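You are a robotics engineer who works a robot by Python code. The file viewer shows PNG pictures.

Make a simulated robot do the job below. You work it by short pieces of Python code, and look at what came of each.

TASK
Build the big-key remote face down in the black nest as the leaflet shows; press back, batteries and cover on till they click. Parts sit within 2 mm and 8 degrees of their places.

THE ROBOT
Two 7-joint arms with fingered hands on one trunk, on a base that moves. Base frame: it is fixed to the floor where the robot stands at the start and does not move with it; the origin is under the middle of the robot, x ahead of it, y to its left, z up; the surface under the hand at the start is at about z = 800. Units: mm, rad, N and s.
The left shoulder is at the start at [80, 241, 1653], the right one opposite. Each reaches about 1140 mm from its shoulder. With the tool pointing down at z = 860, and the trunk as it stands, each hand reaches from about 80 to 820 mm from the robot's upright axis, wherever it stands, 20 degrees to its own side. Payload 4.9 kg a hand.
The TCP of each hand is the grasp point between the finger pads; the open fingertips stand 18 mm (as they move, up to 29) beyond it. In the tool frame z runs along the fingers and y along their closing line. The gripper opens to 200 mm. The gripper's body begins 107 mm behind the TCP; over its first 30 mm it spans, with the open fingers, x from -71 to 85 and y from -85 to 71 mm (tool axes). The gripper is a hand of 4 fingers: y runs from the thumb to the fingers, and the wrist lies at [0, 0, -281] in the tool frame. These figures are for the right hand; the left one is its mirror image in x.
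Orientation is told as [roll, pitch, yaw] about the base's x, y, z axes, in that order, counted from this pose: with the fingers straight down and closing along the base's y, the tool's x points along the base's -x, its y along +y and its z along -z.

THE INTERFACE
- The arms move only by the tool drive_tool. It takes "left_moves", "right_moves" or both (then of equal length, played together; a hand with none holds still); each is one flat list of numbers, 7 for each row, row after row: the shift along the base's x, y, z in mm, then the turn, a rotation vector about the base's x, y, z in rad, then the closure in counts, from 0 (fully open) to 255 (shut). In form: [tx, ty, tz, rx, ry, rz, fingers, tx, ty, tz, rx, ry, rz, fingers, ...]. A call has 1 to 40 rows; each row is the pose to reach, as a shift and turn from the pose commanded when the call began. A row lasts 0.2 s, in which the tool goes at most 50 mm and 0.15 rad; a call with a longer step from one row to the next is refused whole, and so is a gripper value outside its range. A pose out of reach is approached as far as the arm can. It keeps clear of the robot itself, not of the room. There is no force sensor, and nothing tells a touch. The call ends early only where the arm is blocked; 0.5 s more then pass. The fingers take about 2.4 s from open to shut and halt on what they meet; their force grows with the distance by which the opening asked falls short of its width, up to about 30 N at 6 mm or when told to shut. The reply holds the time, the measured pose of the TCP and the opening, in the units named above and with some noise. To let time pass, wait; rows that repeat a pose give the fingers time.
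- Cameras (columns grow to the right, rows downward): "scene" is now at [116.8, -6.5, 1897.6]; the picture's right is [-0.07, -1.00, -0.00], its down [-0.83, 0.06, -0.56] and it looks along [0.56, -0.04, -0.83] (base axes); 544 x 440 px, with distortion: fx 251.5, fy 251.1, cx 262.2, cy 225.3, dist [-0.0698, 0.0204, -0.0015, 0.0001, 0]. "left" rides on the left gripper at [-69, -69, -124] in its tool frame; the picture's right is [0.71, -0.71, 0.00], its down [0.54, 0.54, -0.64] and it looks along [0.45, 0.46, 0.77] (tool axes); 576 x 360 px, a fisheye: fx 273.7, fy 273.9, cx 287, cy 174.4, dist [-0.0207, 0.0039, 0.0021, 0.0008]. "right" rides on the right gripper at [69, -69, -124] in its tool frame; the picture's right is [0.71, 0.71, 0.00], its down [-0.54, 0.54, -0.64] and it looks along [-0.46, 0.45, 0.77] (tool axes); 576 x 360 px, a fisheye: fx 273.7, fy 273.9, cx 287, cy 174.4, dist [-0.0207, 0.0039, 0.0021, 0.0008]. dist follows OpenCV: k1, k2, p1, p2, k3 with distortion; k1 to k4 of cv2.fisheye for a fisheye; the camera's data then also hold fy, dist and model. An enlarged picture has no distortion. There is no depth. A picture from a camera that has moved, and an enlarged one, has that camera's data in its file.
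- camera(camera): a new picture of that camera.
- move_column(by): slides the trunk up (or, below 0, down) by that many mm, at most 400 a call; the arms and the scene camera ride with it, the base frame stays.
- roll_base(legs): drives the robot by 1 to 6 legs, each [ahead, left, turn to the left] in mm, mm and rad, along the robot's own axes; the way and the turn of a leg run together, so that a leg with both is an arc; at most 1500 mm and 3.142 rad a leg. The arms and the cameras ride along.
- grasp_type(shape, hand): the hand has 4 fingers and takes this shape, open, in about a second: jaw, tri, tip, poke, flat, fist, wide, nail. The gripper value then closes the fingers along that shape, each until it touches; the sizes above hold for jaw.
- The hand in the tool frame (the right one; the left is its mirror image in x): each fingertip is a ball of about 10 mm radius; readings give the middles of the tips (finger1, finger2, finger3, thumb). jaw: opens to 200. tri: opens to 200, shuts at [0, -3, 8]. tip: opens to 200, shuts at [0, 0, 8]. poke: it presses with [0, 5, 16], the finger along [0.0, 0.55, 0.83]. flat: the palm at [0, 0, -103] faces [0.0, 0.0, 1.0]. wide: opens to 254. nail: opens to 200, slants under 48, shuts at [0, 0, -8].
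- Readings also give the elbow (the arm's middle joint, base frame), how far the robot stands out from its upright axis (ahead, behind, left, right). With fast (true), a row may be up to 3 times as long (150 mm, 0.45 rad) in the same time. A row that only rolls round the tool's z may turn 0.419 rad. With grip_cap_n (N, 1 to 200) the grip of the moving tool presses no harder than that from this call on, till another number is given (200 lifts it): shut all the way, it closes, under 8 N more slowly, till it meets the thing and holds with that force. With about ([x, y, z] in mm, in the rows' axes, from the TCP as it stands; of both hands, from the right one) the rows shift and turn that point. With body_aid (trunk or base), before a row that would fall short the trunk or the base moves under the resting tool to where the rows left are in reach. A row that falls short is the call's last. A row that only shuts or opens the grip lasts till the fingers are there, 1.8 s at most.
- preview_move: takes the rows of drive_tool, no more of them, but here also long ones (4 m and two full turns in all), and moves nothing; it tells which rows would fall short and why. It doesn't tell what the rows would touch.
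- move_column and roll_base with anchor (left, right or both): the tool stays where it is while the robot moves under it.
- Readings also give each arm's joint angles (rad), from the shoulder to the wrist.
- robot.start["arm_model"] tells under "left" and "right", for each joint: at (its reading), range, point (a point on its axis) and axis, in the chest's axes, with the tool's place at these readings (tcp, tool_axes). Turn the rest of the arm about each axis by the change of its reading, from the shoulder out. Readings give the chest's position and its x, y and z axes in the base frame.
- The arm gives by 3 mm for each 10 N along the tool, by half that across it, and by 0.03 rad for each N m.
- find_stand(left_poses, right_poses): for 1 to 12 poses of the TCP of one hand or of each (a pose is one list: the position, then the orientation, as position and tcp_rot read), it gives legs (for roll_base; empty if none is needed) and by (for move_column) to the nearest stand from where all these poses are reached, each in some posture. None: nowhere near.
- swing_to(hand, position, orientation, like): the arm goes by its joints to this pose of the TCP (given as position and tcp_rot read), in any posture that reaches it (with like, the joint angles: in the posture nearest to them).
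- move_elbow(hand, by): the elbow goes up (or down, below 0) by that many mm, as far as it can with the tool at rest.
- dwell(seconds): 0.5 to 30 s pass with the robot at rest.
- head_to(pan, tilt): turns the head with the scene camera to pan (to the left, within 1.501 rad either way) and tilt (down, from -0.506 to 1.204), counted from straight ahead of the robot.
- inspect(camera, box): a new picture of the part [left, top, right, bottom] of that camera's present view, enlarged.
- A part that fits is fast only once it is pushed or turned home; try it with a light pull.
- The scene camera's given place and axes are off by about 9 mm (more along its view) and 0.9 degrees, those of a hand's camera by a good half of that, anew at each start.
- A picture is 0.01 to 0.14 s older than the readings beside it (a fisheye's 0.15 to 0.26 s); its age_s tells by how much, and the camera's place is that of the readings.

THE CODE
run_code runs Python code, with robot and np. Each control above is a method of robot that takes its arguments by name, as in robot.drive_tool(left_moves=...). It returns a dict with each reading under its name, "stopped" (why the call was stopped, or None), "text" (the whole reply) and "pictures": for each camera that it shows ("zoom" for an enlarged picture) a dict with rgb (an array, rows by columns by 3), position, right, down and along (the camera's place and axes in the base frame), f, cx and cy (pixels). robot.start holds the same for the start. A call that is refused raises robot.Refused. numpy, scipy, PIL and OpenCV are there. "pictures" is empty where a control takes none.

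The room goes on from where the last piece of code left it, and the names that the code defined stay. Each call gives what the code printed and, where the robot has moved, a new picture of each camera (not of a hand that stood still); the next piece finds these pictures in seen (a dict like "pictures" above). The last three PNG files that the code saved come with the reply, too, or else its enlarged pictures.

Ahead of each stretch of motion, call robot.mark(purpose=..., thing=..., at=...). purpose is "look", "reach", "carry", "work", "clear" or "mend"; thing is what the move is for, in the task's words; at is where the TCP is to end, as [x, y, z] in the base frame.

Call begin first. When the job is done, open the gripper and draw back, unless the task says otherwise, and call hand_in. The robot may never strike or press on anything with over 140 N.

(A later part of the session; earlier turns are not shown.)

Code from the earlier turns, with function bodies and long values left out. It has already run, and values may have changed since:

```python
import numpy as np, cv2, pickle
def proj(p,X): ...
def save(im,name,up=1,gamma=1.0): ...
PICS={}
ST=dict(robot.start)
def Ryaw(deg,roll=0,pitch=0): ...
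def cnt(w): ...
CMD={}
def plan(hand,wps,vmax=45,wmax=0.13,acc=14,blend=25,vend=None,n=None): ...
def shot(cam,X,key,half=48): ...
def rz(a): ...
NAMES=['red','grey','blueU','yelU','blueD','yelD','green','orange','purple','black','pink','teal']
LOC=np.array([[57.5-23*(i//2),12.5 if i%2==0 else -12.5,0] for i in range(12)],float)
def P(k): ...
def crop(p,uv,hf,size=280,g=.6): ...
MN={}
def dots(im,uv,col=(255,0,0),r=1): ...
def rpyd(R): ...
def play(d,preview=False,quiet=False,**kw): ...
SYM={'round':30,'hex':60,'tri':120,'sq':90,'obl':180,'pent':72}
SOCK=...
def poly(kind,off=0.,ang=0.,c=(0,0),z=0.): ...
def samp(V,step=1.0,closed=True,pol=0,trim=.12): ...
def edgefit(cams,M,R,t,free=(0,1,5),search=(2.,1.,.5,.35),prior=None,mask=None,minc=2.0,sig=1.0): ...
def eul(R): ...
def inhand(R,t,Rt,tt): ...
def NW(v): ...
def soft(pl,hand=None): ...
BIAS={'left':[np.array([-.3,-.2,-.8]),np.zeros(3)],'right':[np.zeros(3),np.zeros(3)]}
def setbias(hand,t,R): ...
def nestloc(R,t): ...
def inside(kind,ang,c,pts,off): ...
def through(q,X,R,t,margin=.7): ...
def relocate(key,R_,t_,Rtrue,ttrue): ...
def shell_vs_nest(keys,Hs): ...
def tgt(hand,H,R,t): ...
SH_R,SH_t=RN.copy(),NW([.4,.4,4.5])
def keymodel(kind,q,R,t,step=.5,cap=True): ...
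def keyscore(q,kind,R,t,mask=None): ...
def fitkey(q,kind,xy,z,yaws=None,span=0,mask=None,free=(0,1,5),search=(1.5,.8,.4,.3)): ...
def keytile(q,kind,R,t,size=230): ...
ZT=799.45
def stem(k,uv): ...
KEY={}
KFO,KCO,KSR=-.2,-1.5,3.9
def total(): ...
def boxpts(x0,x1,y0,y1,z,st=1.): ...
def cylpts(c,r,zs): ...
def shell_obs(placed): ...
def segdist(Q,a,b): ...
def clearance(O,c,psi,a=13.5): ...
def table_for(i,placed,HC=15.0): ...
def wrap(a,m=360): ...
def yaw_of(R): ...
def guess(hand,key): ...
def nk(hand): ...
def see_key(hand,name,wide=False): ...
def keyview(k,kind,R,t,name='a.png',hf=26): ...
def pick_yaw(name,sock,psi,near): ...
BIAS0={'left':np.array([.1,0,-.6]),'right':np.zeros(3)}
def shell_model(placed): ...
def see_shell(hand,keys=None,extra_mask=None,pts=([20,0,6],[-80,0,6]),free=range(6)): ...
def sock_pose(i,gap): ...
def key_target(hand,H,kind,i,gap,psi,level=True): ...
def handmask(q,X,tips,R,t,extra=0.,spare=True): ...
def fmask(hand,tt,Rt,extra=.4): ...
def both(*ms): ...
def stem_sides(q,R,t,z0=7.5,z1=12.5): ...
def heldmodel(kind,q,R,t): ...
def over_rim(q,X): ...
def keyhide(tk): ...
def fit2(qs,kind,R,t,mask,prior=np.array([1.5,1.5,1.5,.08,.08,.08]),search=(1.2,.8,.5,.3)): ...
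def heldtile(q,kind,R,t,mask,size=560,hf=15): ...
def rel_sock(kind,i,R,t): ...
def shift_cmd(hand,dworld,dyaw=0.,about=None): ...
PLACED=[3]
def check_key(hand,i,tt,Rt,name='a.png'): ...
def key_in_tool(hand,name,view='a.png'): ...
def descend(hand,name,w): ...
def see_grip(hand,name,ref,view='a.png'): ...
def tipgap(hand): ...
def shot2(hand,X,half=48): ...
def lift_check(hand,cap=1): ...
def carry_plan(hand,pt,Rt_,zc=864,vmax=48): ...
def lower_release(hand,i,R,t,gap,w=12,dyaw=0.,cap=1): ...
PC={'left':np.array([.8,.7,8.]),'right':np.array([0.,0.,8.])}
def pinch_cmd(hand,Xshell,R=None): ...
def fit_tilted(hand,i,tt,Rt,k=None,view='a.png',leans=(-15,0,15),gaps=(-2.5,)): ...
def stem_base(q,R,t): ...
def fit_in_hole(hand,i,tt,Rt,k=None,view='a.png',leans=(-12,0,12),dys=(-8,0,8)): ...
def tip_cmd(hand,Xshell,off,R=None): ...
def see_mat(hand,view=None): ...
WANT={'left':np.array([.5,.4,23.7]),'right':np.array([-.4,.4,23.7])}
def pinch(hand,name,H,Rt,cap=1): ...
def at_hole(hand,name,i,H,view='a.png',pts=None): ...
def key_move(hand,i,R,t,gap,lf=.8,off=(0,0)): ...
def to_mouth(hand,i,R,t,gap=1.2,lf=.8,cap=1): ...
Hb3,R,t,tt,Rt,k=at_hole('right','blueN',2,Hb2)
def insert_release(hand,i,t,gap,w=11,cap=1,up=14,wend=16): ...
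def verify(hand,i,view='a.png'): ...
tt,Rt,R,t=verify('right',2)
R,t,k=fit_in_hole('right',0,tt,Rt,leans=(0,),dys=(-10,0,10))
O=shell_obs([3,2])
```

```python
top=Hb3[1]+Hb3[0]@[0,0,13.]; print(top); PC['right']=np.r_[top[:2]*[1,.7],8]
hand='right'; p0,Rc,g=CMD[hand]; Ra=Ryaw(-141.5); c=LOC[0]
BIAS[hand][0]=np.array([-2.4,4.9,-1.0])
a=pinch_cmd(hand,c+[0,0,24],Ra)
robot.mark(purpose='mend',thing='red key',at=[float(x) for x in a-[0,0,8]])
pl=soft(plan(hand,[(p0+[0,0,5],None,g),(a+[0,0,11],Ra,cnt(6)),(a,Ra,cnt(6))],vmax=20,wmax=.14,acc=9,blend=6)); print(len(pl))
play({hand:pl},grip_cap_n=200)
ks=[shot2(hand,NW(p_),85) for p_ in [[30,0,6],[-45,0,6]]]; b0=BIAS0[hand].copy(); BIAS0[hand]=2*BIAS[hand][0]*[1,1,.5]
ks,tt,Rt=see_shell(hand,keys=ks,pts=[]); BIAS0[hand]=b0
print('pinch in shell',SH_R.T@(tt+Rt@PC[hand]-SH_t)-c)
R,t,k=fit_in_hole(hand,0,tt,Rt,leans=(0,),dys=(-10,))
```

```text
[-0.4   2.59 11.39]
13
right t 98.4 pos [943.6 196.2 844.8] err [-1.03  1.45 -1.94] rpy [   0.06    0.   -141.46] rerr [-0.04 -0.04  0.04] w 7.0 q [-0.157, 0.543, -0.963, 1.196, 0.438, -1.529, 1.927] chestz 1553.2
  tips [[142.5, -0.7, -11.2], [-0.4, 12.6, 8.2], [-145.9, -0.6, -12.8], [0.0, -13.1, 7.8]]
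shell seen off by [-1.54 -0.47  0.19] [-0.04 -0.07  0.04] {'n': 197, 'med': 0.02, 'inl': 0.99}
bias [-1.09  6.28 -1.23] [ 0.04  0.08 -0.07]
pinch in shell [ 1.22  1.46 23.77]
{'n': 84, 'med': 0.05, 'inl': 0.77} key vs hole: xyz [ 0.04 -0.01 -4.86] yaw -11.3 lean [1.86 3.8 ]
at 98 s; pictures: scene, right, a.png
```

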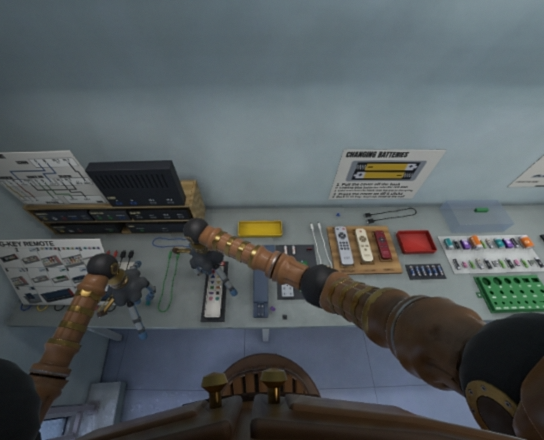

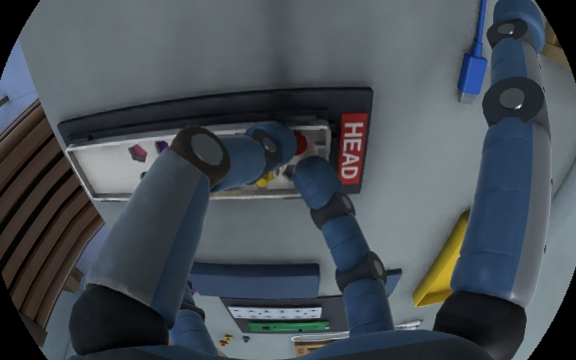

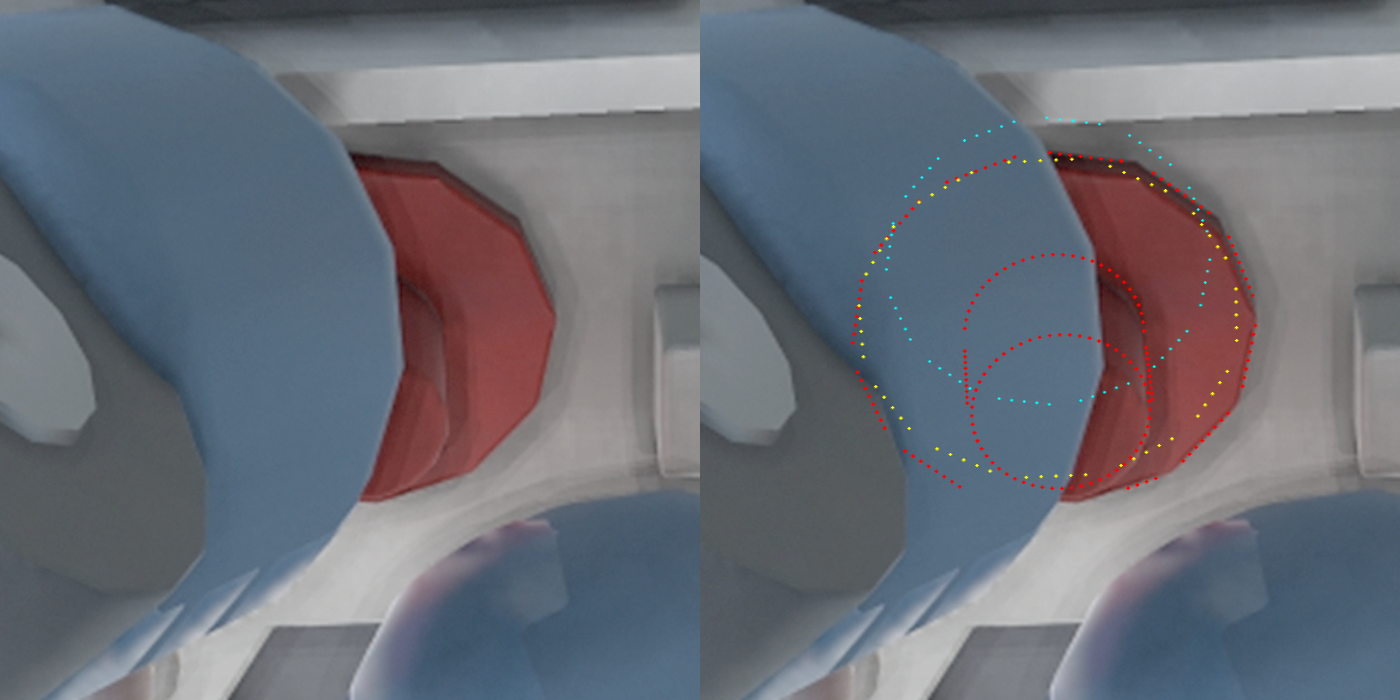

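```python
p0,Rc,g=CMD[hand]
e=pinch_cmd(hand,c+[0,-.3,16.0])
robot.mark(purpose='mend',thing='red key',at=[float(x) for x in e])
play({hand:soft(plan(hand,[(np.r_[e[:2],e[2]+4],Rc,g),(e,Rc,g)],vmax=6,acc=4,blend=2))},grip_cap_n=200)
play({hand:[(e,Rc,255)]},grip_cap_n=2)
rows=[]
for a_,z_ in ((3,.2),(7,.4),(11.5,.5),(11.5,.5)):
    R2=rz(np.radians(a_))@Rc; rows.append((pinch_cmd(hand,c+[0,-.3,16.0+z_],R2),R2,255))
play({hand:rows},grip_cap_n=2)
ks=[shot2(hand,NW(p_),85) for p_ in [[30,0,6],[-45,0,6]]]; b0=BIAS0[hand].copy(); BIAS0[hand]=2*BIAS[hand][0]*[1,1,.5]
ks,tt,Rt=see_shell(hand,keys=ks,pts=[]); BIAS0[hand]=b0
print('pinch in shell',SH_R.T@(tt+Rt@PC[hand]-SH_t)-c)
R,t,k=fit_in_hole(hand,0,tt,Rt,leans=(0,),dys=(-10,-5,0))
```

```text
right t 99.5 pos [943.8 194.3 839.1] err [0.5  1.23 0.13] rpy [   0.06    0.   -141.46] rerr [-0.04 -0.04  0.04] w 7.1 q [-0.157, 0.539, -0.962, 1.183, 0.435, -1.513, 1.922] chestz 1553.2
  tips [[143.6, -0.2, -9.6], [-0.4, 12.6, 8.2], [-145.9, -0.6, -12.8], [-0.8, -11.5, 7.3]]
right t 100.6 pos [943.3 195.1 838.1] err [-0.    2.03 -0.87] rpy [   0.06    0.11 -141.46] rerr [ 0.03 -0.13  0.04] w 1.0 q [-0.157, 0.539, -0.962, 1.182, 0.435, -1.511, 1.922] chestz 1553.2
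  tips [[139.2, -0.1, -6.3], [-0.5, 9.7, 7.6], [-137.8, -0.3, -7.2], [-0.1, -9.3, 7.6]]
right t 101.7 pos [942.4 194.8 837.9] err [-0.59  1.93 -1.57] rpy [   0.      0.   -129.89] rerr [ 0.   -0.    0.11] w 1.1 q [-0.133, 0.562, -1.028, 1.183, 0.473, -1.504, 1.749] chestz 1552.5
  tips [[139.2, -0.1, -6.3], [-0.5, 8.4, 6.3], [-136.7, 0.2, -6.1], [-0.1, -9.4, 7.4]]
shell seen off by [-0.65  2.19 -0.44] [ 0.01 -0.12  0.08] {'n': 406, 'med': 0.029, 'inl': 0.99}
bias [-0.33  5.52 -0.83] [-0.14  0.09  0.02]
pinch in shell [ 0.79 -1.04 16.9 ]
{'n': 47, 'med': 0.024, 'inl': 0.94} key vs hole: xyz [-0.29 -0.69 -5.01] yaw -6.3 lean [2.87 8.75]
{'n': 47, 'med': 0.025, 'inl': 0.94} key vs hole: xyz [-0.29 -0.74 -5.01] yaw -6.1 lean [2.92 9.  ]
{'n': 47, 'med': 0.027, 'inl': 0.91} key vs hole: xyz [-0.3  -0.79 -5.01] yaw -5.9 lean [3.07 9.29]
at 102 s; pictures: scene, right, a.png
```

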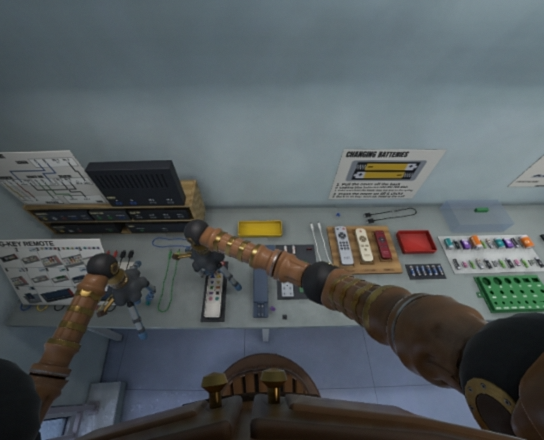

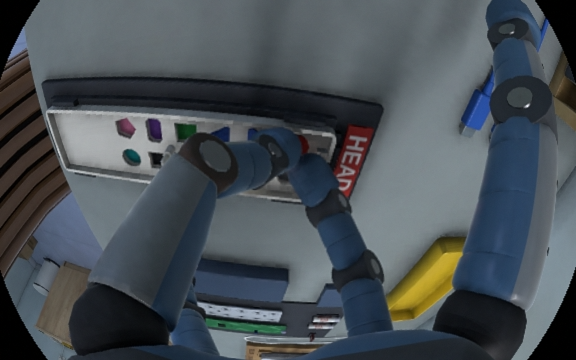

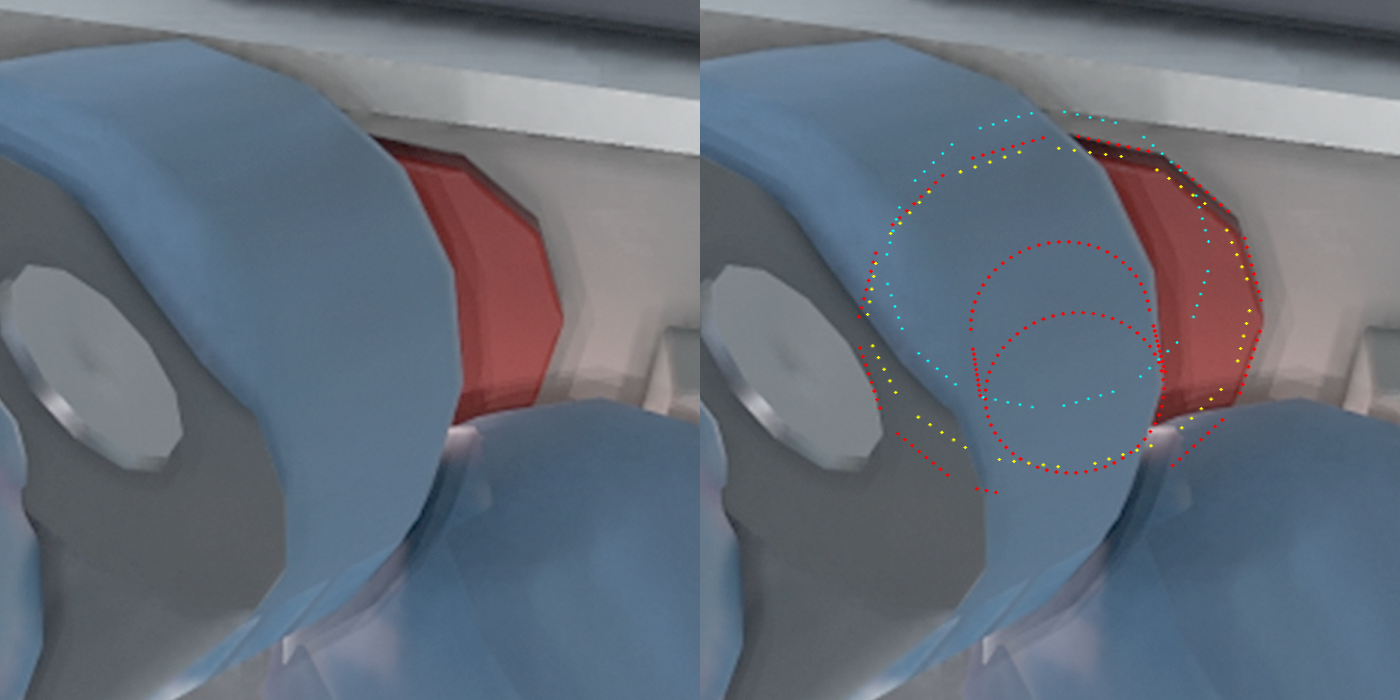

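```python
def flat_model(kind,q,R,t):
    o=R.T@(q['position']-t); B=samp(poly(kind,KFO,z=5.0),.3); n=np.cross(B[:,3:6],[0,0,1.]); v=o-B[:,:3]; v/=np.linalg.norm(v,axis=1)[:,None]
    return np.vstack([keymodel(kind,q,R,t,.3,cap=False),B[(n*v).sum(1)>.25]])
def flat_fit(hand,i,tt,Rt,k=None,dys=(-10,-5,0,5,10),view='a.png'):
    k=k or shot2(hand,sock_pose(i,0)[1]+[0,0,3],40); q=P(k); kind=SOCK[i][0]; m=both(fmask(hand,tt,Rt),over_rim); Rk,tk=sock_pose(i,-5); res=[]
    for dy in dys:
        for ox,oy in ((0,0),(.5,0),(-.5,0),(0,.5),(0,-.5)):
            R=Rk@rz(np.radians(dy)); t=tk+[ox,oy,0]; M=flat_model(kind,q,R,t)
            try: R,t,inf=edgefit([q],M,R,t,free=(0,1,5),search=(.6,.4,.25),mask=m,minc=.8); res.append((inf['n']*inf['inl'],R,t,inf,M))
            except Exception: pass
    res.sort(key=lambda x:-x[0])
    for b in res[:2]: print(NAMES[i],b[3],end=' '); rel_sock(kind,i,b[1],b[2])
    _,R,t,inf,M=res[0]; uv=proj(q,t+[0,0,7])[0]; hf=15*q['f']/((t-q['position'])@q['along']); s=700/(2*hf); im=crop(q,uv,hf,700)
    im=dots(im,(proj(q,t+M[:,:3]@R.T)-uv)*s+349.5,(255,0,0) if i else (0,255,255),1.)
    if view: save(im,view)
    return R,t,im
R,t,_=flat_fit(hand,0,tt,Rt,k)
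```

```text
red {'n': 65, 'med': 0.045, 'inl': 1.0} key vs hole: xyz [-0.03  0.21 -5.  ] yaw -6.1 lean [0. 0.]
red {'n': 65, 'med': 0.04, 'inl': 1.0} key vs hole: xyz [-0.03  0.21 -5.  ] yaw -6.1 lean [0. 0.]
at 102 s; pictures: a.png
```

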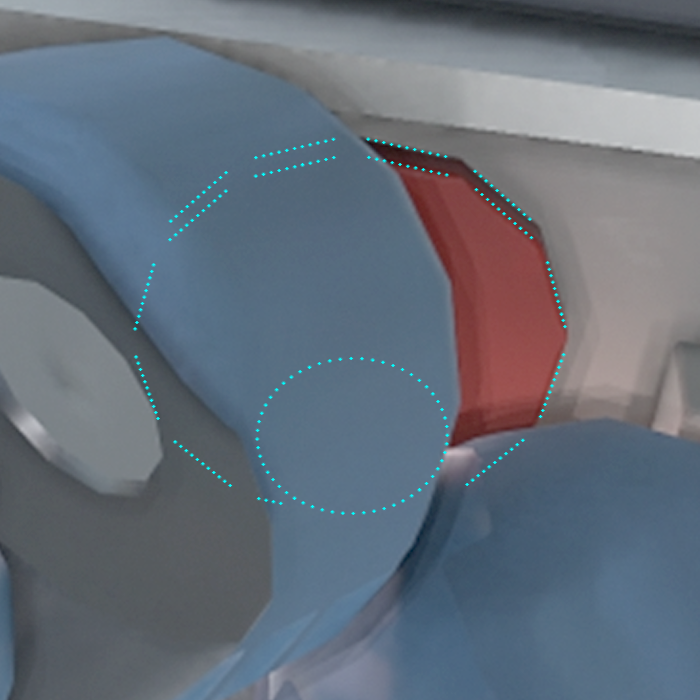

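```python
p0,Rc,g=CMD[hand]; rows=[]
for a_,f in ((3,.6),(7.5,1),(7.5,1)):
    R2=rz(np.radians(a_))@Rc; rows.append((p0+Rc@PC[hand]-R2@PC[hand]+f*np.array([-.6,.7,-.3]),R2,255))
play({hand:rows},grip_cap_n=2,quiet=True); print(ST['right_fingertips'])
p1,R1,_=CMD[hand]
robot.mark(purpose='clear',thing='red key',at=[float(x) for x in p1+[0,0,18]])
play({hand:[(p1+[0,0,1.5],R1,255),(p1+[0,0,5],R1,cnt(8)),(p1+[0,0,12],R1,cnt(16)),(p1+[0,0,17],R1,cnt(16)),(p1+[0,0,18],R1,cnt(16)),(p1+[0,0,18],R1,cnt(16))]},grip_cap_n=200)
def loc_shell(hand,pts=([30,0,6],[-45,0,6])):
    ks=[shot2(hand,NW(p_),85) for p_ in pts]; b0=BIAS0[hand].copy(); BIAS0[hand]=2*BIAS[hand][0]*[1,1,.5]
    ks,tt,Rt=see_shell(hand,keys=ks,pts=[]); BIAS0[hand]=b0; return tt,Rt
tt,Rt=loc_shell(hand)
R,t,_=flat_fit(hand,0,tt,Rt)
```

```text
[[136.7, 0.1, -6.3], [-0.5, 8.4, 6.3], [-136.7, 0.2, -6.1], [0.2, -8.0, 6.1]]
right t 103.7 pos [941.5 194.3 857.5] err [-0.7   0.89  0.33] rpy [   0.06   -0.34 -122.44] rerr [-0.32  0.14  0.06] w 14.8 q [-0.11, 0.569, -1.044, 1.23, 0.483, -1.546, 1.634] chestz 1552.5
  tips [[146.2, -0.1, -12.7], [-0.7, 18.6, 7.8], [-145.3, 0.0, -12.2], [0.3, -18.0, 7.7]]
shell seen off by [-0.7   1.66  1.44] [-0.11 -0.16  0.27] {'n': 493, 'med': 0.031, 'inl': 0.97}
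bias [ 0.59  4.41 -1.96] [-0.23  0.28 -0.26]
red {'n': 157, 'med': 0.055, 'inl': 0.92} key vs hole: xyz [-0.1   0.12 -5.  ] yaw -1.2 lean [0. 0.]
red {'n': 156, 'med': 0.054, 'inl': 0.92} key vs hole: xyz [-0.1   0.12 -5.  ] yaw -1.5 lean [0. 0.]
at 104 s; pictures: scene, right, a.png
```

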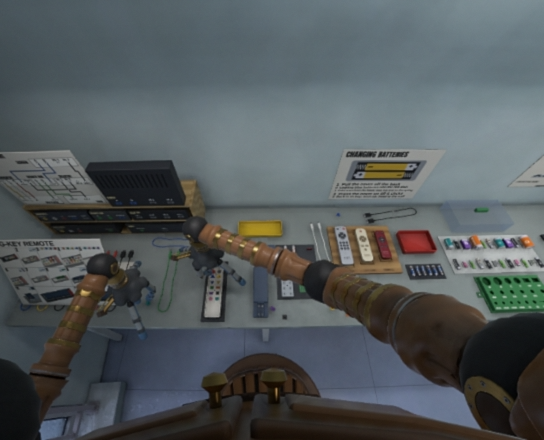

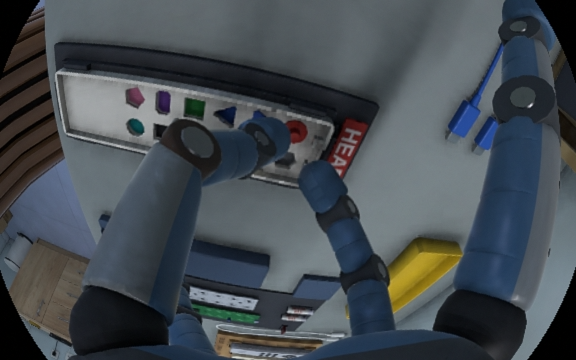

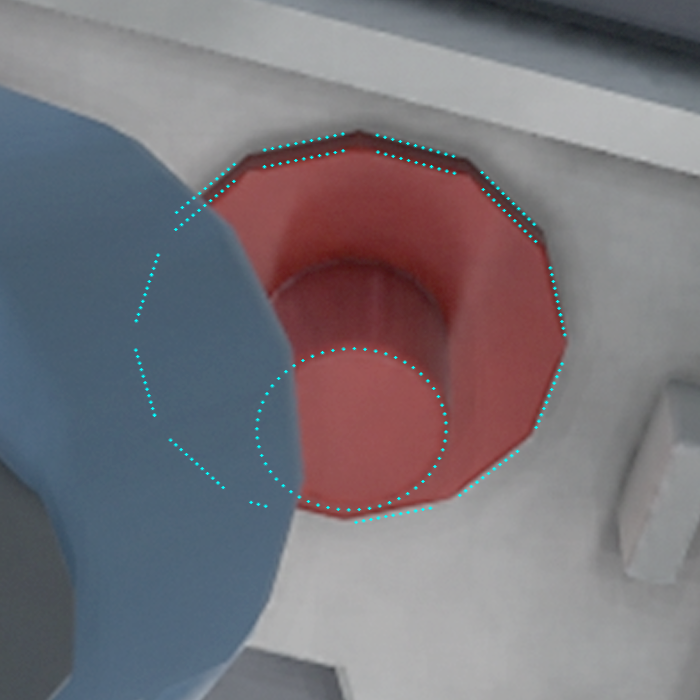

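```python
WANT['right']=np.array([-.5,1.2,23.5])
def reach_key(hand,name,yaw,bias,w=18,zc=868,above=2.5,vmax=48,R=None,preview=False,other=None):
    K=KEY[name]; BIAS[hand]=[np.array(bias,float),np.zeros(3)]; Rg=Ryaw(yaw) if R is None else R
    tg=K['t']-Rg@WANT[hand]+[0,0,above]-BIAS[hand][0]; p0,Rc,g=CMD[hand]; d=tg-p0; u=np.r_[d[:2]/np.linalg.norm(d[:2]),0]
    pl=soft(plan(hand,[(np.r_[p0[:2],zc]+u*14,None,cnt(w)),(np.r_[tg[:2],zc-6],Rg,cnt(w)),(tg,None,cnt(w))],vmax=vmax,acc=20,vend=11,blend=24))
    txt=play({hand:pl},preview=True); print(len(pl),txt.split('\n')[0] if txt.startswith('every') else txt)
    if preview or not txt.startswith('every row is in reach'): return False
    robot.mark(purpose='reach',thing=name.rstrip('NRFL')+' key',at=[float(x) for x in tg])
    play({hand:pl},grip_cap_n=200); return True
def see_grip2(hand,name,ref,view='a.png',wide=False):
    b0=BIAS0[hand].copy(); BIAS0[hand]=BIAS[hand][0]*[1.6,1.6,1]
    if ref=='mat': _,tt,Rt=see_mat(hand)
    elif ref is None: tt=None
    else: tt,Rt=loc_shell(hand,ref)
    K=KEY[name]; k=shot2(hand,K['t']+[0,0,6],44)
    if tt is None: tt,Rt=guess(hand,k); setbias(hand,tt,Rt)
    BIAS0[hand]=b0
    fm=fmask(hand,tt,Rt,-.2); R,t,i=fitkey(P(k),K['kind'],K['t'],ZT,yaws=None if wide else K['yaw']+np.array([-5,0,5]),span=2.5 if wide else 1.3,mask=fm)
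    _,tz,_=edgefit([P(k)],keymodel(K['kind'],P(k),R,t),R,t,free=(0,1,2,5),search=(.5,.3),mask=fm)
    y=K['yaw']+wrap(eul(R)[2]-K['yaw'],SYM[K['kind']])
    H=inhand(R,t,Rt,tt); print(name,'was',K['t'],round(K['yaw'],1),'now',t,round(y,1),i,'in tool',H[1],'| by size',Rt.T@(tz-tt)); keyview(k,K['kind'],R,t,view,18); K.update(t=t.copy(),yaw=y); return H,t,tt,Rt
if reach_key('right','grey',-91.3,[-1.8,4.0,-1.3]):
    H,t,tt,Rt=see_grip2('right','grey','mat')
```

```text
16 every row is in reach
right t 107.3 pos [ 800.1 -277.9  826.9] err [-0.16 -0.52  0.15] rpy [ -0.11  -0.06 -91.39] rerr [-0.05  0.12 -0.09] w 16.8 q [0.716, -0.309, -0.401, 1.941, -0.12, -1.655, -0.316] chestz 1552.2
  tips [[146.2, -0.1, -12.7], [0.5, 18.9, 7.7], [-145.3, 0.0, -12.2], [-0.4, -18.8, 8.2]]
Traceback (most recent call last):
  File "code113", line 23, in <module>
    H,t,tt,Rt=see_grip2('right','grey','mat')
              ~~~~~~~~~^^^^^^^^^^^^^^^^^^^^^^
  File "code113", line 12, in see_grip2
    if ref=='mat': _,tt,Rt=see_mat(hand)
                           ~~~~~~~^^^^^^
  File "code100", line 6, in see_mat
    R1,t1,i=edgefit([q],M_mat,Rm,GR['mat']['C']+[dx,dy,0],free=(0,1),search=(2,1),mask=fm_,minc=3)
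            ~~~~~~~^^^^^^^^^^^^^^^^^^^^^^^^^^^^^^^^^^^^^^^^^^^^^^^^^^^^^^^^^^^^^^^^^^^^^^^^^^^^^^^
ValueError: need at least one array to concatenate
at 107 s; pictures: scene, right, 533_zoom.png
```

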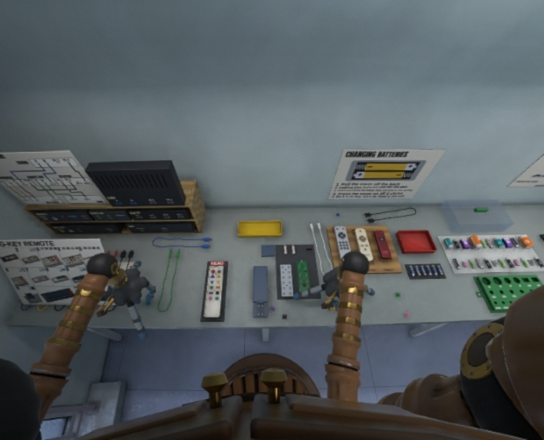

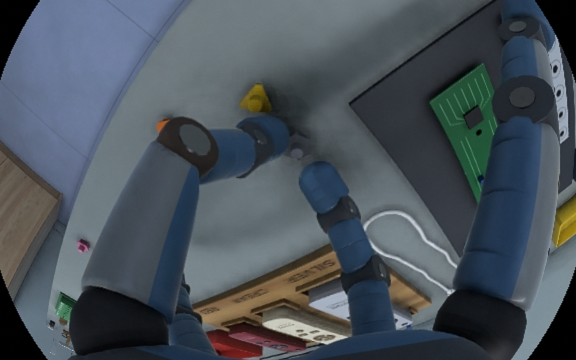

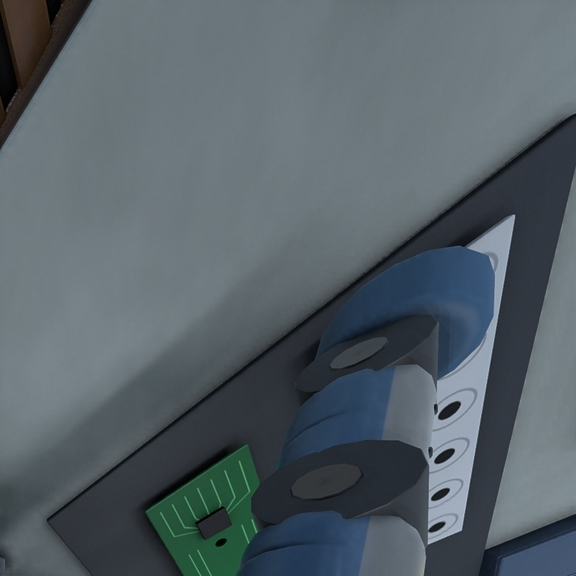

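```python
BIAS0['right']=np.zeros(3)
H,t,tt,Rt=see_grip2('right','grey',None)
k=shot2('right',KEY['yellowR']['t']+[0,0,6],44); fm_=fmask('right',tt,Rt)
R2,t2,i2=fitkey(P(k),'tri',KEY['yellowR']['t'],ZT,yaws=KEY['yellowR']['yaw']+np.array([-5,0,5]),span=1.5,mask=fm_); print(t2,eul(R2),i2,KEY['yellowR'])
print(edgefit([P(k)],keymodel('tri',P(k),R2,t2),R2,t2,free=(0,1,2,5),search=(.5,.3),mask=fm_)[1])
```

```text
bias [-1.78  3.16 -0.9 ] [-0.03  0.17 -0.11]
grey was [ 799.65 -273.91  799.45] 18.7 now [ 799.03 -272.83  799.45] 17.9 {'n': 95, 'med': 0.054, 'inl': 0.82, 'score': 3.26} in tool [ 1.41  0.58 26.4 ] | by size [ 0.72  1.47 28.12]
[ 761.12 -265.8   799.45] [0.   0.   1.81] {'n': 98, 'med': 0.052, 'inl': 0.99, 'score': 5.72} {'kind': 'tri', 't': array([ 761.18, -267.16,  799.45]), 'yaw': np.float64(1.9065572958031503)}
[ 760.88 -265.35  800.52]
at 107 s; pictures: a.png
```

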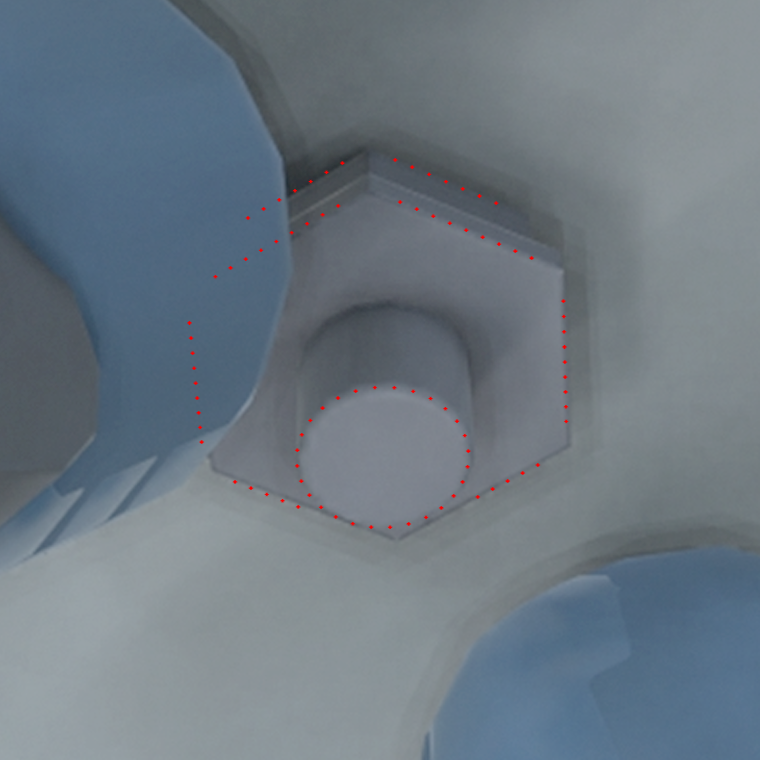

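```python
def along_ray(hand,H,z):
    m=MN[hand][0]; v=H[1]+H[0]@[0,0,6.]-m; return (H[0],H[1]+v*(z-H[1][2])/v[2])
H=along_ray('right',H,27.0); print(H[1])
BIAS['right'][0][2]+=.6
pinch('right','grey',H,Rt)
H,t,tt,Rt=see_grip2('right','grey',None)
```

```text
[ 1.14  0.87 27.  ]
centring by [-0.3   1.64 -3.5 ]
right t 108.7 pos [ 799.9 -275.3  822.8] err [-0.06  0.44 -0.45] rpy [ -0.23  -0.06 -91.39] rerr [-0.05  0.23 -0.09] w 5.5 q [0.714, -0.311, -0.403, 1.934, -0.12, -1.646, -0.312] chestz 1552.2
  tips [[144.6, -0.5, -12.2], [0.4, 13.2, 7.8], [-144.2, 0.1, -10.9], [0.4, -12.5, 8.6]]
gap 25.7
bias [-1.86  3.1  -0.28] [-0.09  0.17 -0.09]
grey was [ 799.03 -272.83  799.45] 17.9 now [ 798.78 -273.41  799.45] 21.3 {'n': 48, 'med': 0.069, 'inl': 0.79, 'score': 2.87} in tool [-0.72  0.77 23.52] | by size [-0.33  0.25 22.74]
at 109 s; pictures: scene, right, a.png
```

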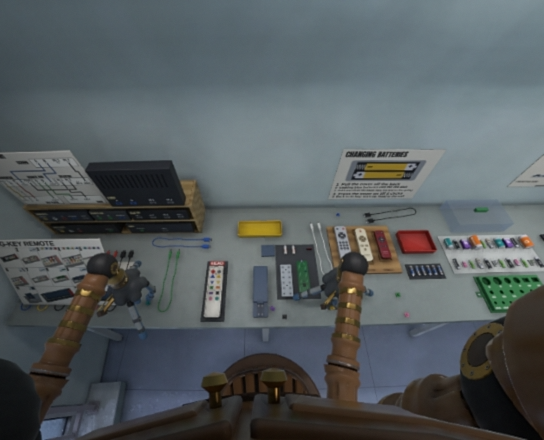

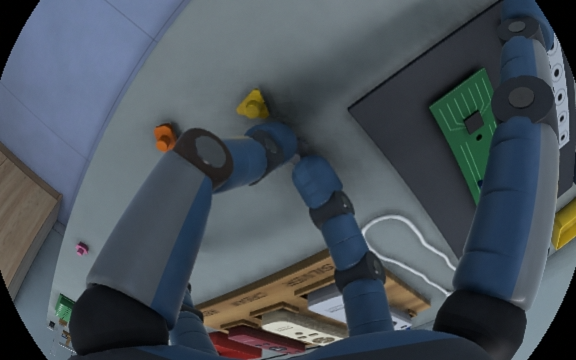

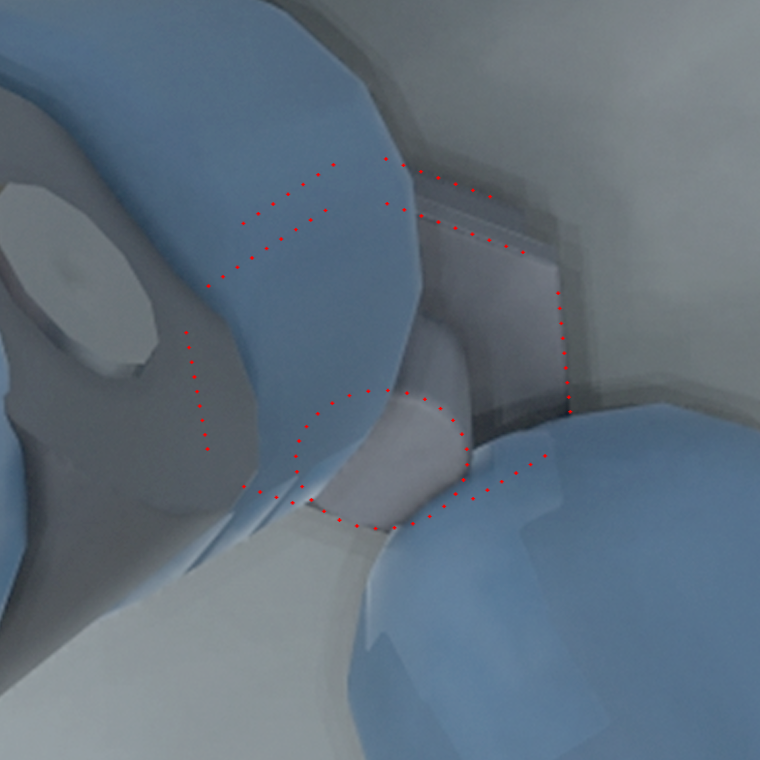

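```python
def carry_key(hand,name,i,psi,H,bias,gap=7,zc=864,vmax=48):
    BIAS[hand]=[np.array(bias,float),np.zeros(3)]
    pt,Rt_=key_target(hand,H,KEY[name]['kind'],i,gap,psi,level=False); print('to',pt,rpyd(Rt_))
    robot.mark(purpose='carry',thing=name.rstrip('NRFL')+' key',at=[float(x) for x in pt])
    p0,Rc,g=CMD[hand]; d=pt-p0; u=np.r_[d[:2]/np.linalg.norm(d[:2]),0]
    pl=[(p0+[0,0,z],Rc,255) for z in (2,7)]; c0=CMD[hand]; CMD[hand]=list(pl[-1])
    pl+=soft(plan(hand,[(np.r_[p0[:2],zc]+u*15,None,255),(np.r_[pt[:2],max(zc,pt[2]+12)],Rt_,255),(pt,None,255)],vmax=vmax,acc=22,vend=12,blend=22)); CMD[hand]=c0
    txt=play({hand:pl},preview=True)
    if not txt.startswith('every row is in reach'): print(txt); return False
    play({hand:pl},grip_cap_n=1); print('gap',round(tipgap(hand),1),len(pl)); return True
Hg=H
if carry_key('right','grey',1,-50,Hg,[-2.2,4.8,-.9]):
    BIAS0['right']=BIAS['right'][0]*[1.6,1.6,1]
    Hg2,R,t,tt,Rt,k=at_hole('right','grey',1,Hg)
```

```text
to [942.79 168.39 847.36] [  0.     0.   -55.91]
right t 112.3 pos [941.9 171.2 846.9] err [-0.89  2.81 -0.46] rpy [ -0.17   0.   -56.09] rerr [-0.1   0.14 -0.18] w 5.5 q [-0.08, 0.501, -0.979, 1.265, 0.408, -1.562, 0.403] chestz 1552.9
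  tips [[143.6, -0.7, -11.6], [0.4, 13.2, 7.8], [-142.6, -0.1, -10.1], [0.4, -12.5, 8.6]]
gap 25.7 17
shell seen off by [-0.61  2.1  -1.46] [ 0.   -0.19  0.17] {'n': 554, 'med': 0.049, 'inl': 0.97}
bias [-1.82  2.78  0.57] [-0.14  0.26 -0.32]
{'n': 89, 'med': 0.038, 'inl': 0.87} in tool [-0.7   1.16 23.52] key vs hole: xyz [ 0.69 -1.81  8.47] yaw -1.5 lean [1.31 0.84]
{'n': 82, 'med': 0.029, 'inl': 0.91} in tool [-0.73  1.12 23.57] key vs hole: xyz [ 0.67 -1.86  8.41] yaw -1.7 lean [1.85 1.35]
{'n': 85, 'med': 0.03, 'inl': 0.85} in tool [-0.68  1.15 23.54] key vs hole: xyz [ 0.68 -1.8   8.44] yaw -1.6 lean [1.48 0.73]
as gripped [-0.72  0.77 23.52] key vs hole: xyz [ 0.39 -2.06  8.46] yaw -0.3 lean [ 0.18 -0.02]
at 112 s; pictures: scene, right, a.png
```

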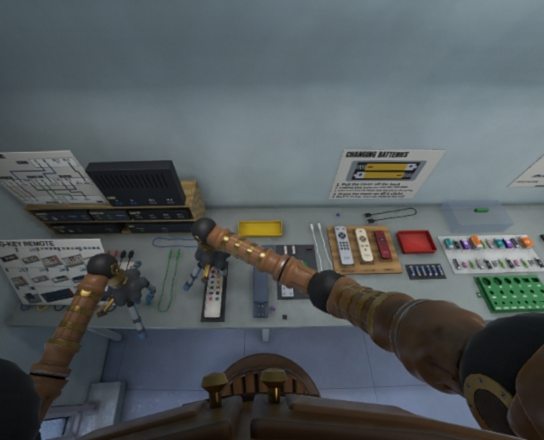

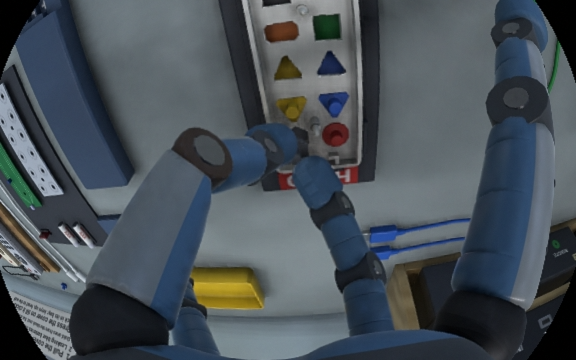

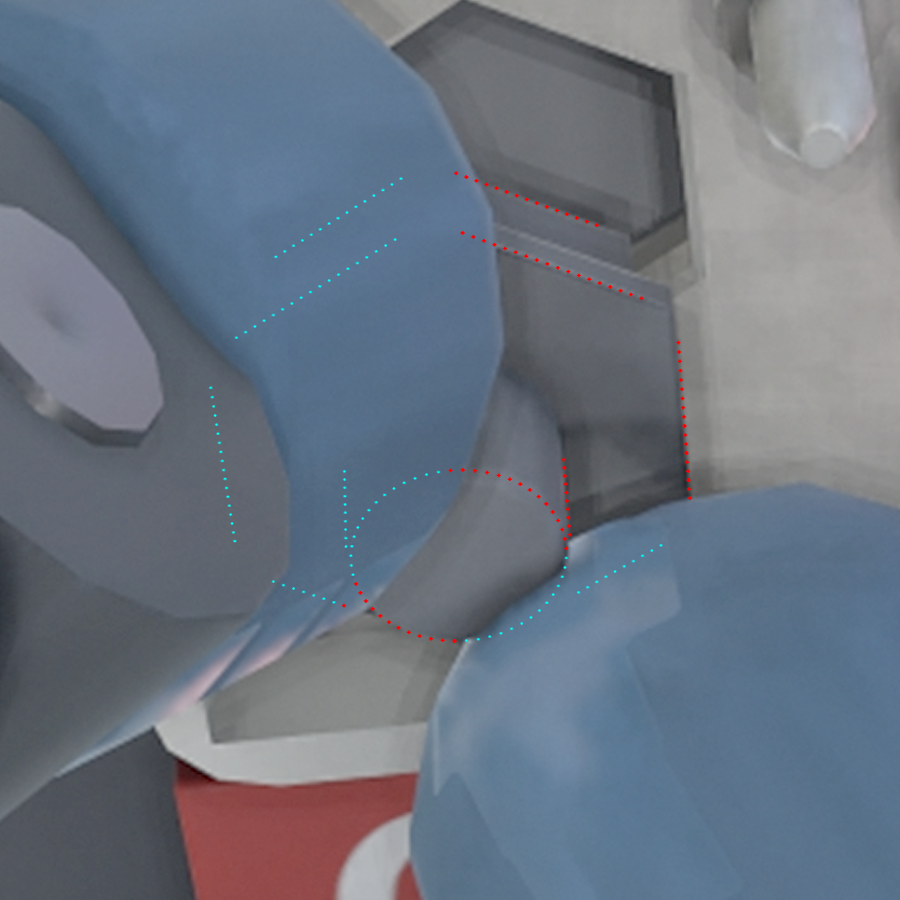

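```python
to_mouth('right',1,R,t,gap=1.4,lf=.5)
Hg3,R,t,tt,Rt,k=at_hole('right','grey',1,Hg2)
```

```text
t 113.2 gap 25.7 rpy [  0.78  -0.07 -54.37]
shell seen off by [ 0.31  0.92 -1.22] [ 0.04 -0.06  0.03] {'n': 537, 'med': 0.045, 'inl': 0.94}
bias [-2.22  3.5   0.33] [-0.2   0.41 -0.19]
{'n': 92, 'med': 0.03, 'inl': 0.85} in tool [ 2.17 -2.78 17.44] key vs hole: xyz [-5.39  0.43  7.21] yaw -0.3 lean [0.5  2.11]
{'n': 93, 'med': 0.034, 'inl': 0.83} in tool [ 2.15 -2.71 17.54] key vs hole: xyz [-5.33  0.45  7.11] yaw -0.4 lean [0.52 1.92]
{'n': 92, 'med': 0.029, 'inl': 0.83} in tool [ 2.2  -2.85 17.33] key vs hole: xyz [-5.47  0.41  7.32] yaw -0.2 lean [0.55 2.24]
as gripped [-0.7   1.16 23.52] key vs hole: xyz [-0.5   0.67  1.16] yaw 0.1 lean [0.78 0.5 ]
at 113 s; pictures: scene, right, a.png
```

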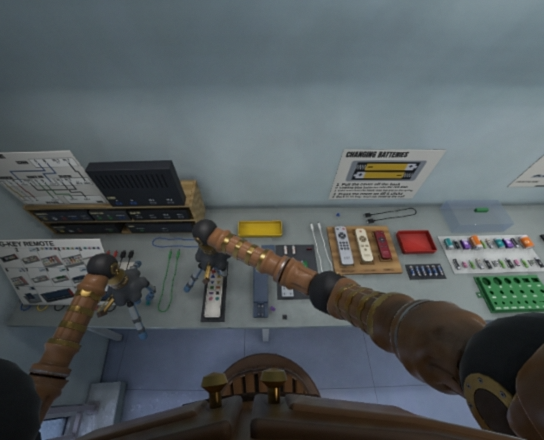

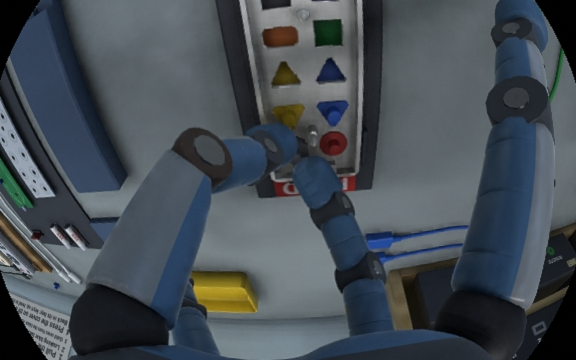

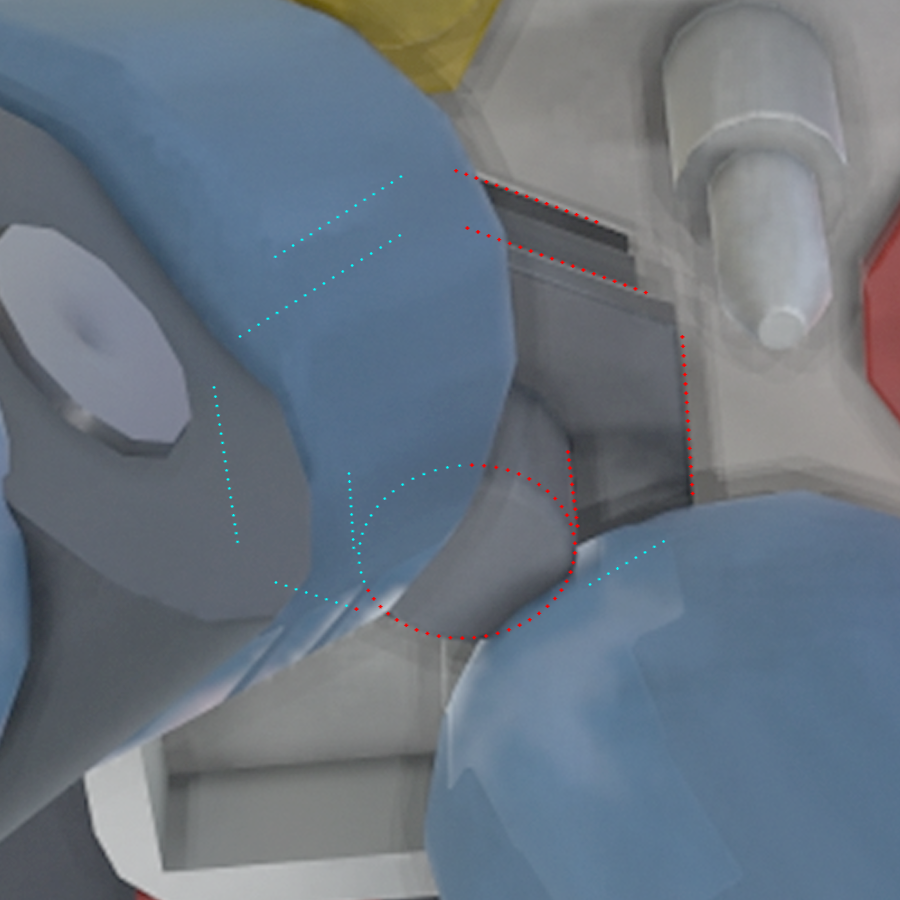

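```python
def overlay(hand,i,k,R,t,tt,Rt,view='a.png'):
    q=P(k); kind=SOCK[i][0]; m=both(fmask(hand,tt,Rt,-.3),over_rim); im=heldtile(q,kind,R,t,m,900,15)
    uv=proj(q,t+[0,0,7])[0]; hf=15*q['f']/((t-q['position'])@q['along']); s=900/(2*hf)
    dots(im,(proj(q,SH_t+samp(poly(kind,-1.1,SOCK[i][1],LOC[i],1.6),.5,trim=0)[:,:3]@SH_R.T)-uv)*s+449.5,(255,255,0),1); save(im,view)
R,t=Rt@Hg2[0],tt+Rt@Hg2[1]
overlay('right',1,k,R,t,tt,Rt)
```

```text
at 113 s; pictures: a.png
```

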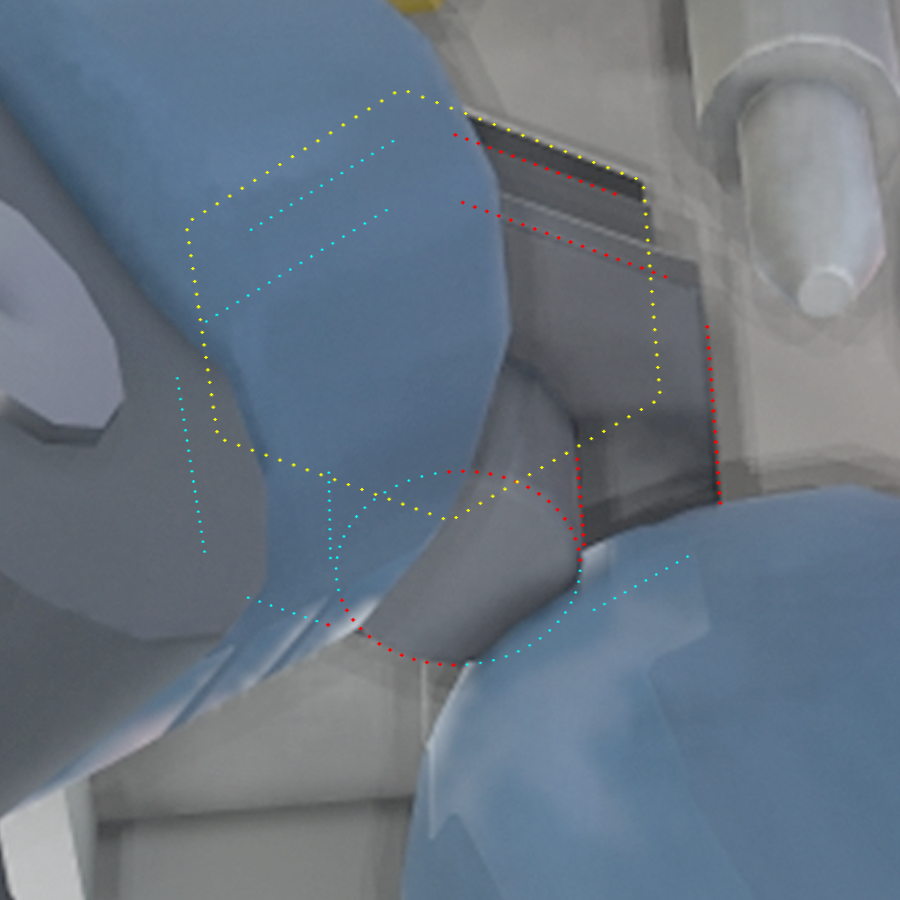

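```python
insert_release('right',1,t+SH_R@np.array([.1,0,0]),-1.2,w=11)
PLACED.append(1)
tt,Rt=loc_shell('right')
R,t,_=flat_fit('right',1,tt,Rt,dys=(-4,0,4))
```

```text
before release t 113.9 gap 23.7 [-0.1, 11.2, 8.3] [0.4, -12.5, 8.6]
right t 116.0 pos [940.2 171.6 850.9] err [-2.09  2.25 -1.02] rpy [  0.57   0.06 -54.55] rerr [-0.02  0.24 -0.18] w 16.7 q [-0.072, 0.492, -0.983, 1.29, 0.401, -1.567, 0.38] chestz 1552.9
  tips [[144.1, -0.3, -11.0], [1.0, 17.8, 8.2], [-145.9, 0.2, -13.3], [0.4, -18.1, 8.1]]
shell seen off by [ 0.01 -0.21  0.25] [ 0.02 -0.16  0.11] {'n': 562, 'med': 0.049, 'inl': 0.95}
bias [-3.    5.07 -0.38] [-0.09  0.38 -0.3 ]
grey {'n': 138, 'med': 0.019, 'inl': 0.97} key vs hole: xyz [-0.23 -0.26 -5.  ] yaw -0.5 lean [0. 0.]
grey {'n': 137, 'med': 0.02, 'inl': 0.97} key vs hole: xyz [-0.23 -0.26 -5.  ] yaw -0.4 lean [0. 0.]
at 116 s; pictures: scene, right, a.png
```

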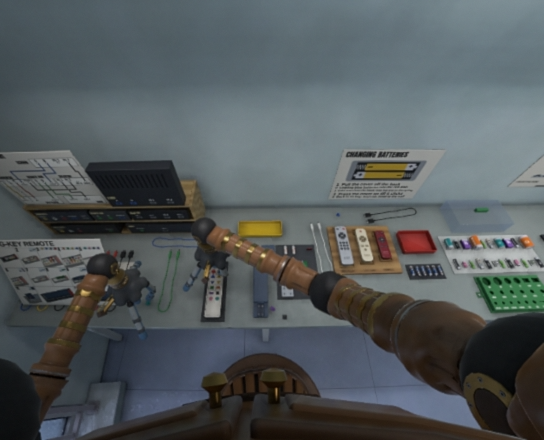

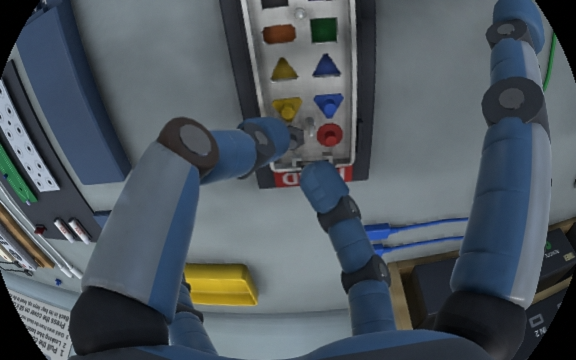

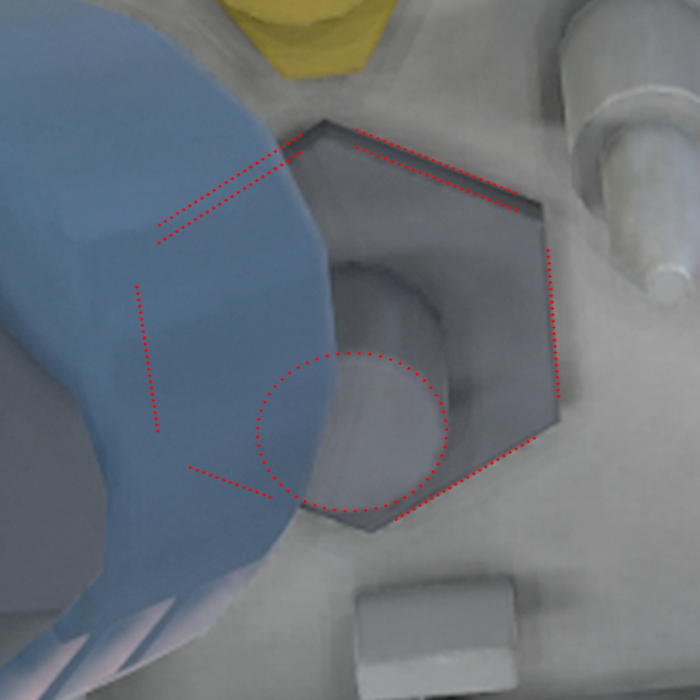

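```python
pl_=list(PLACED)
for i in (7,6,5,4,11,10,9,8):
    tb=table_for(i,pl_,15.6); print(NAMES[i],{p_:float(g_) for p_,g_ in tb.items() if g_<=-1.5}); pl_.append(i)
ks_=nk('scene'); shot('scene',[1000,-440,820],ks_,70); save(PICS[ks_]['rgb'],'a.png',up=2,gamma=.8)
```

```text
orange {-90: -4.0, -85: -4.0, -80: -4.0, -75: -4.0, -70: -4.0, -65: -4.0, -60: -2.5, -55: -1.5, 90: -4.0, 95: -4.0, 100: -4.0, 105: -4.0, 110: -4.0, 115: -4.0, 120: -2.5, 125: -1.5}
green {-125: -1.5, -120: -2.0, -115: -3.5, -110: -4.0, -105: -4.0, -100: -4.0, -95: -4.0, -90: -4.0, 55: -1.5, 60: -2.0, 65: -3.5, 70: -4.0, 75: -4.0, 80: -4.0, 85: -4.0, 90: -4.0}
yelD {-125: -1.5, -120: -2.5, -115: -1.5, -65: -1.5, -60: -2.5, -55: -1.5, 55: -1.5, 60: -2.5, 65: -1.5, 115: -1.5, 120: -2.5, 125: -1.5}
blueD {-125: -1.5, -120: -2.0, -115: -1.5, -65: -1.5, -60: -2.0, -55: -1.5, 55: -1.5, 60: -2.0, 65: -1.5, 115: -1.5, 120: -2.0, 125: -1.5}
teal {-125: -1.5, -120: -2.5, -115: -4.0, -110: -4.0, -105: -4.0, -100: -4.0, -95: -4.0, -90: -4.0, -85: -4.0, -80: -4.0, -75: -4.0, -70: -4.0, -65: -4.0, -60: -2.5, -55: -1.5, 55: -1.5, 60: -2.5, 65: -4.0, 70: -4.0, 75: -4.0, 80: -4.0, 85: -4.0, 90: -4.0, 95: -4.0, 100: -4.0, 105: -4.0, 110: -4.0, 115: -4.0, 120: -2.5, 125: -1.5}
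pink {-125: -1.5, -120: -2.0, -115: -3.5, -110: -4.0, -105: -4.0, -100: -4.0, -95: -4.0, -90: -4.0, -85: -4.0, -80: -4.0, -75: -4.0, -70: -4.0, -65: -3.5, -60: -2.0, -55: -1.5, 55: -1.5, 60: -2.0, 65: -3.5, 70: -4.0, 75: -4.0, 80: -4.0, 85: -4.0, 90: -4.0, 95: -4.0, 100: -4.0, 105: -4.0, 110: -4.0, 115: -3.5, 120: -2.0, 125: -1.5}
black {-125: -1.5, -120: -2.5, -115: -1.5, 55: -1.5, 60: -2.5, 65: -1.5}
purple {-65: -1.5, -60: -2.0, -55: -1.5, 115: -1.5, 120: -2.0, 125: -1.5}
at 116 s; pictures: a.png
```

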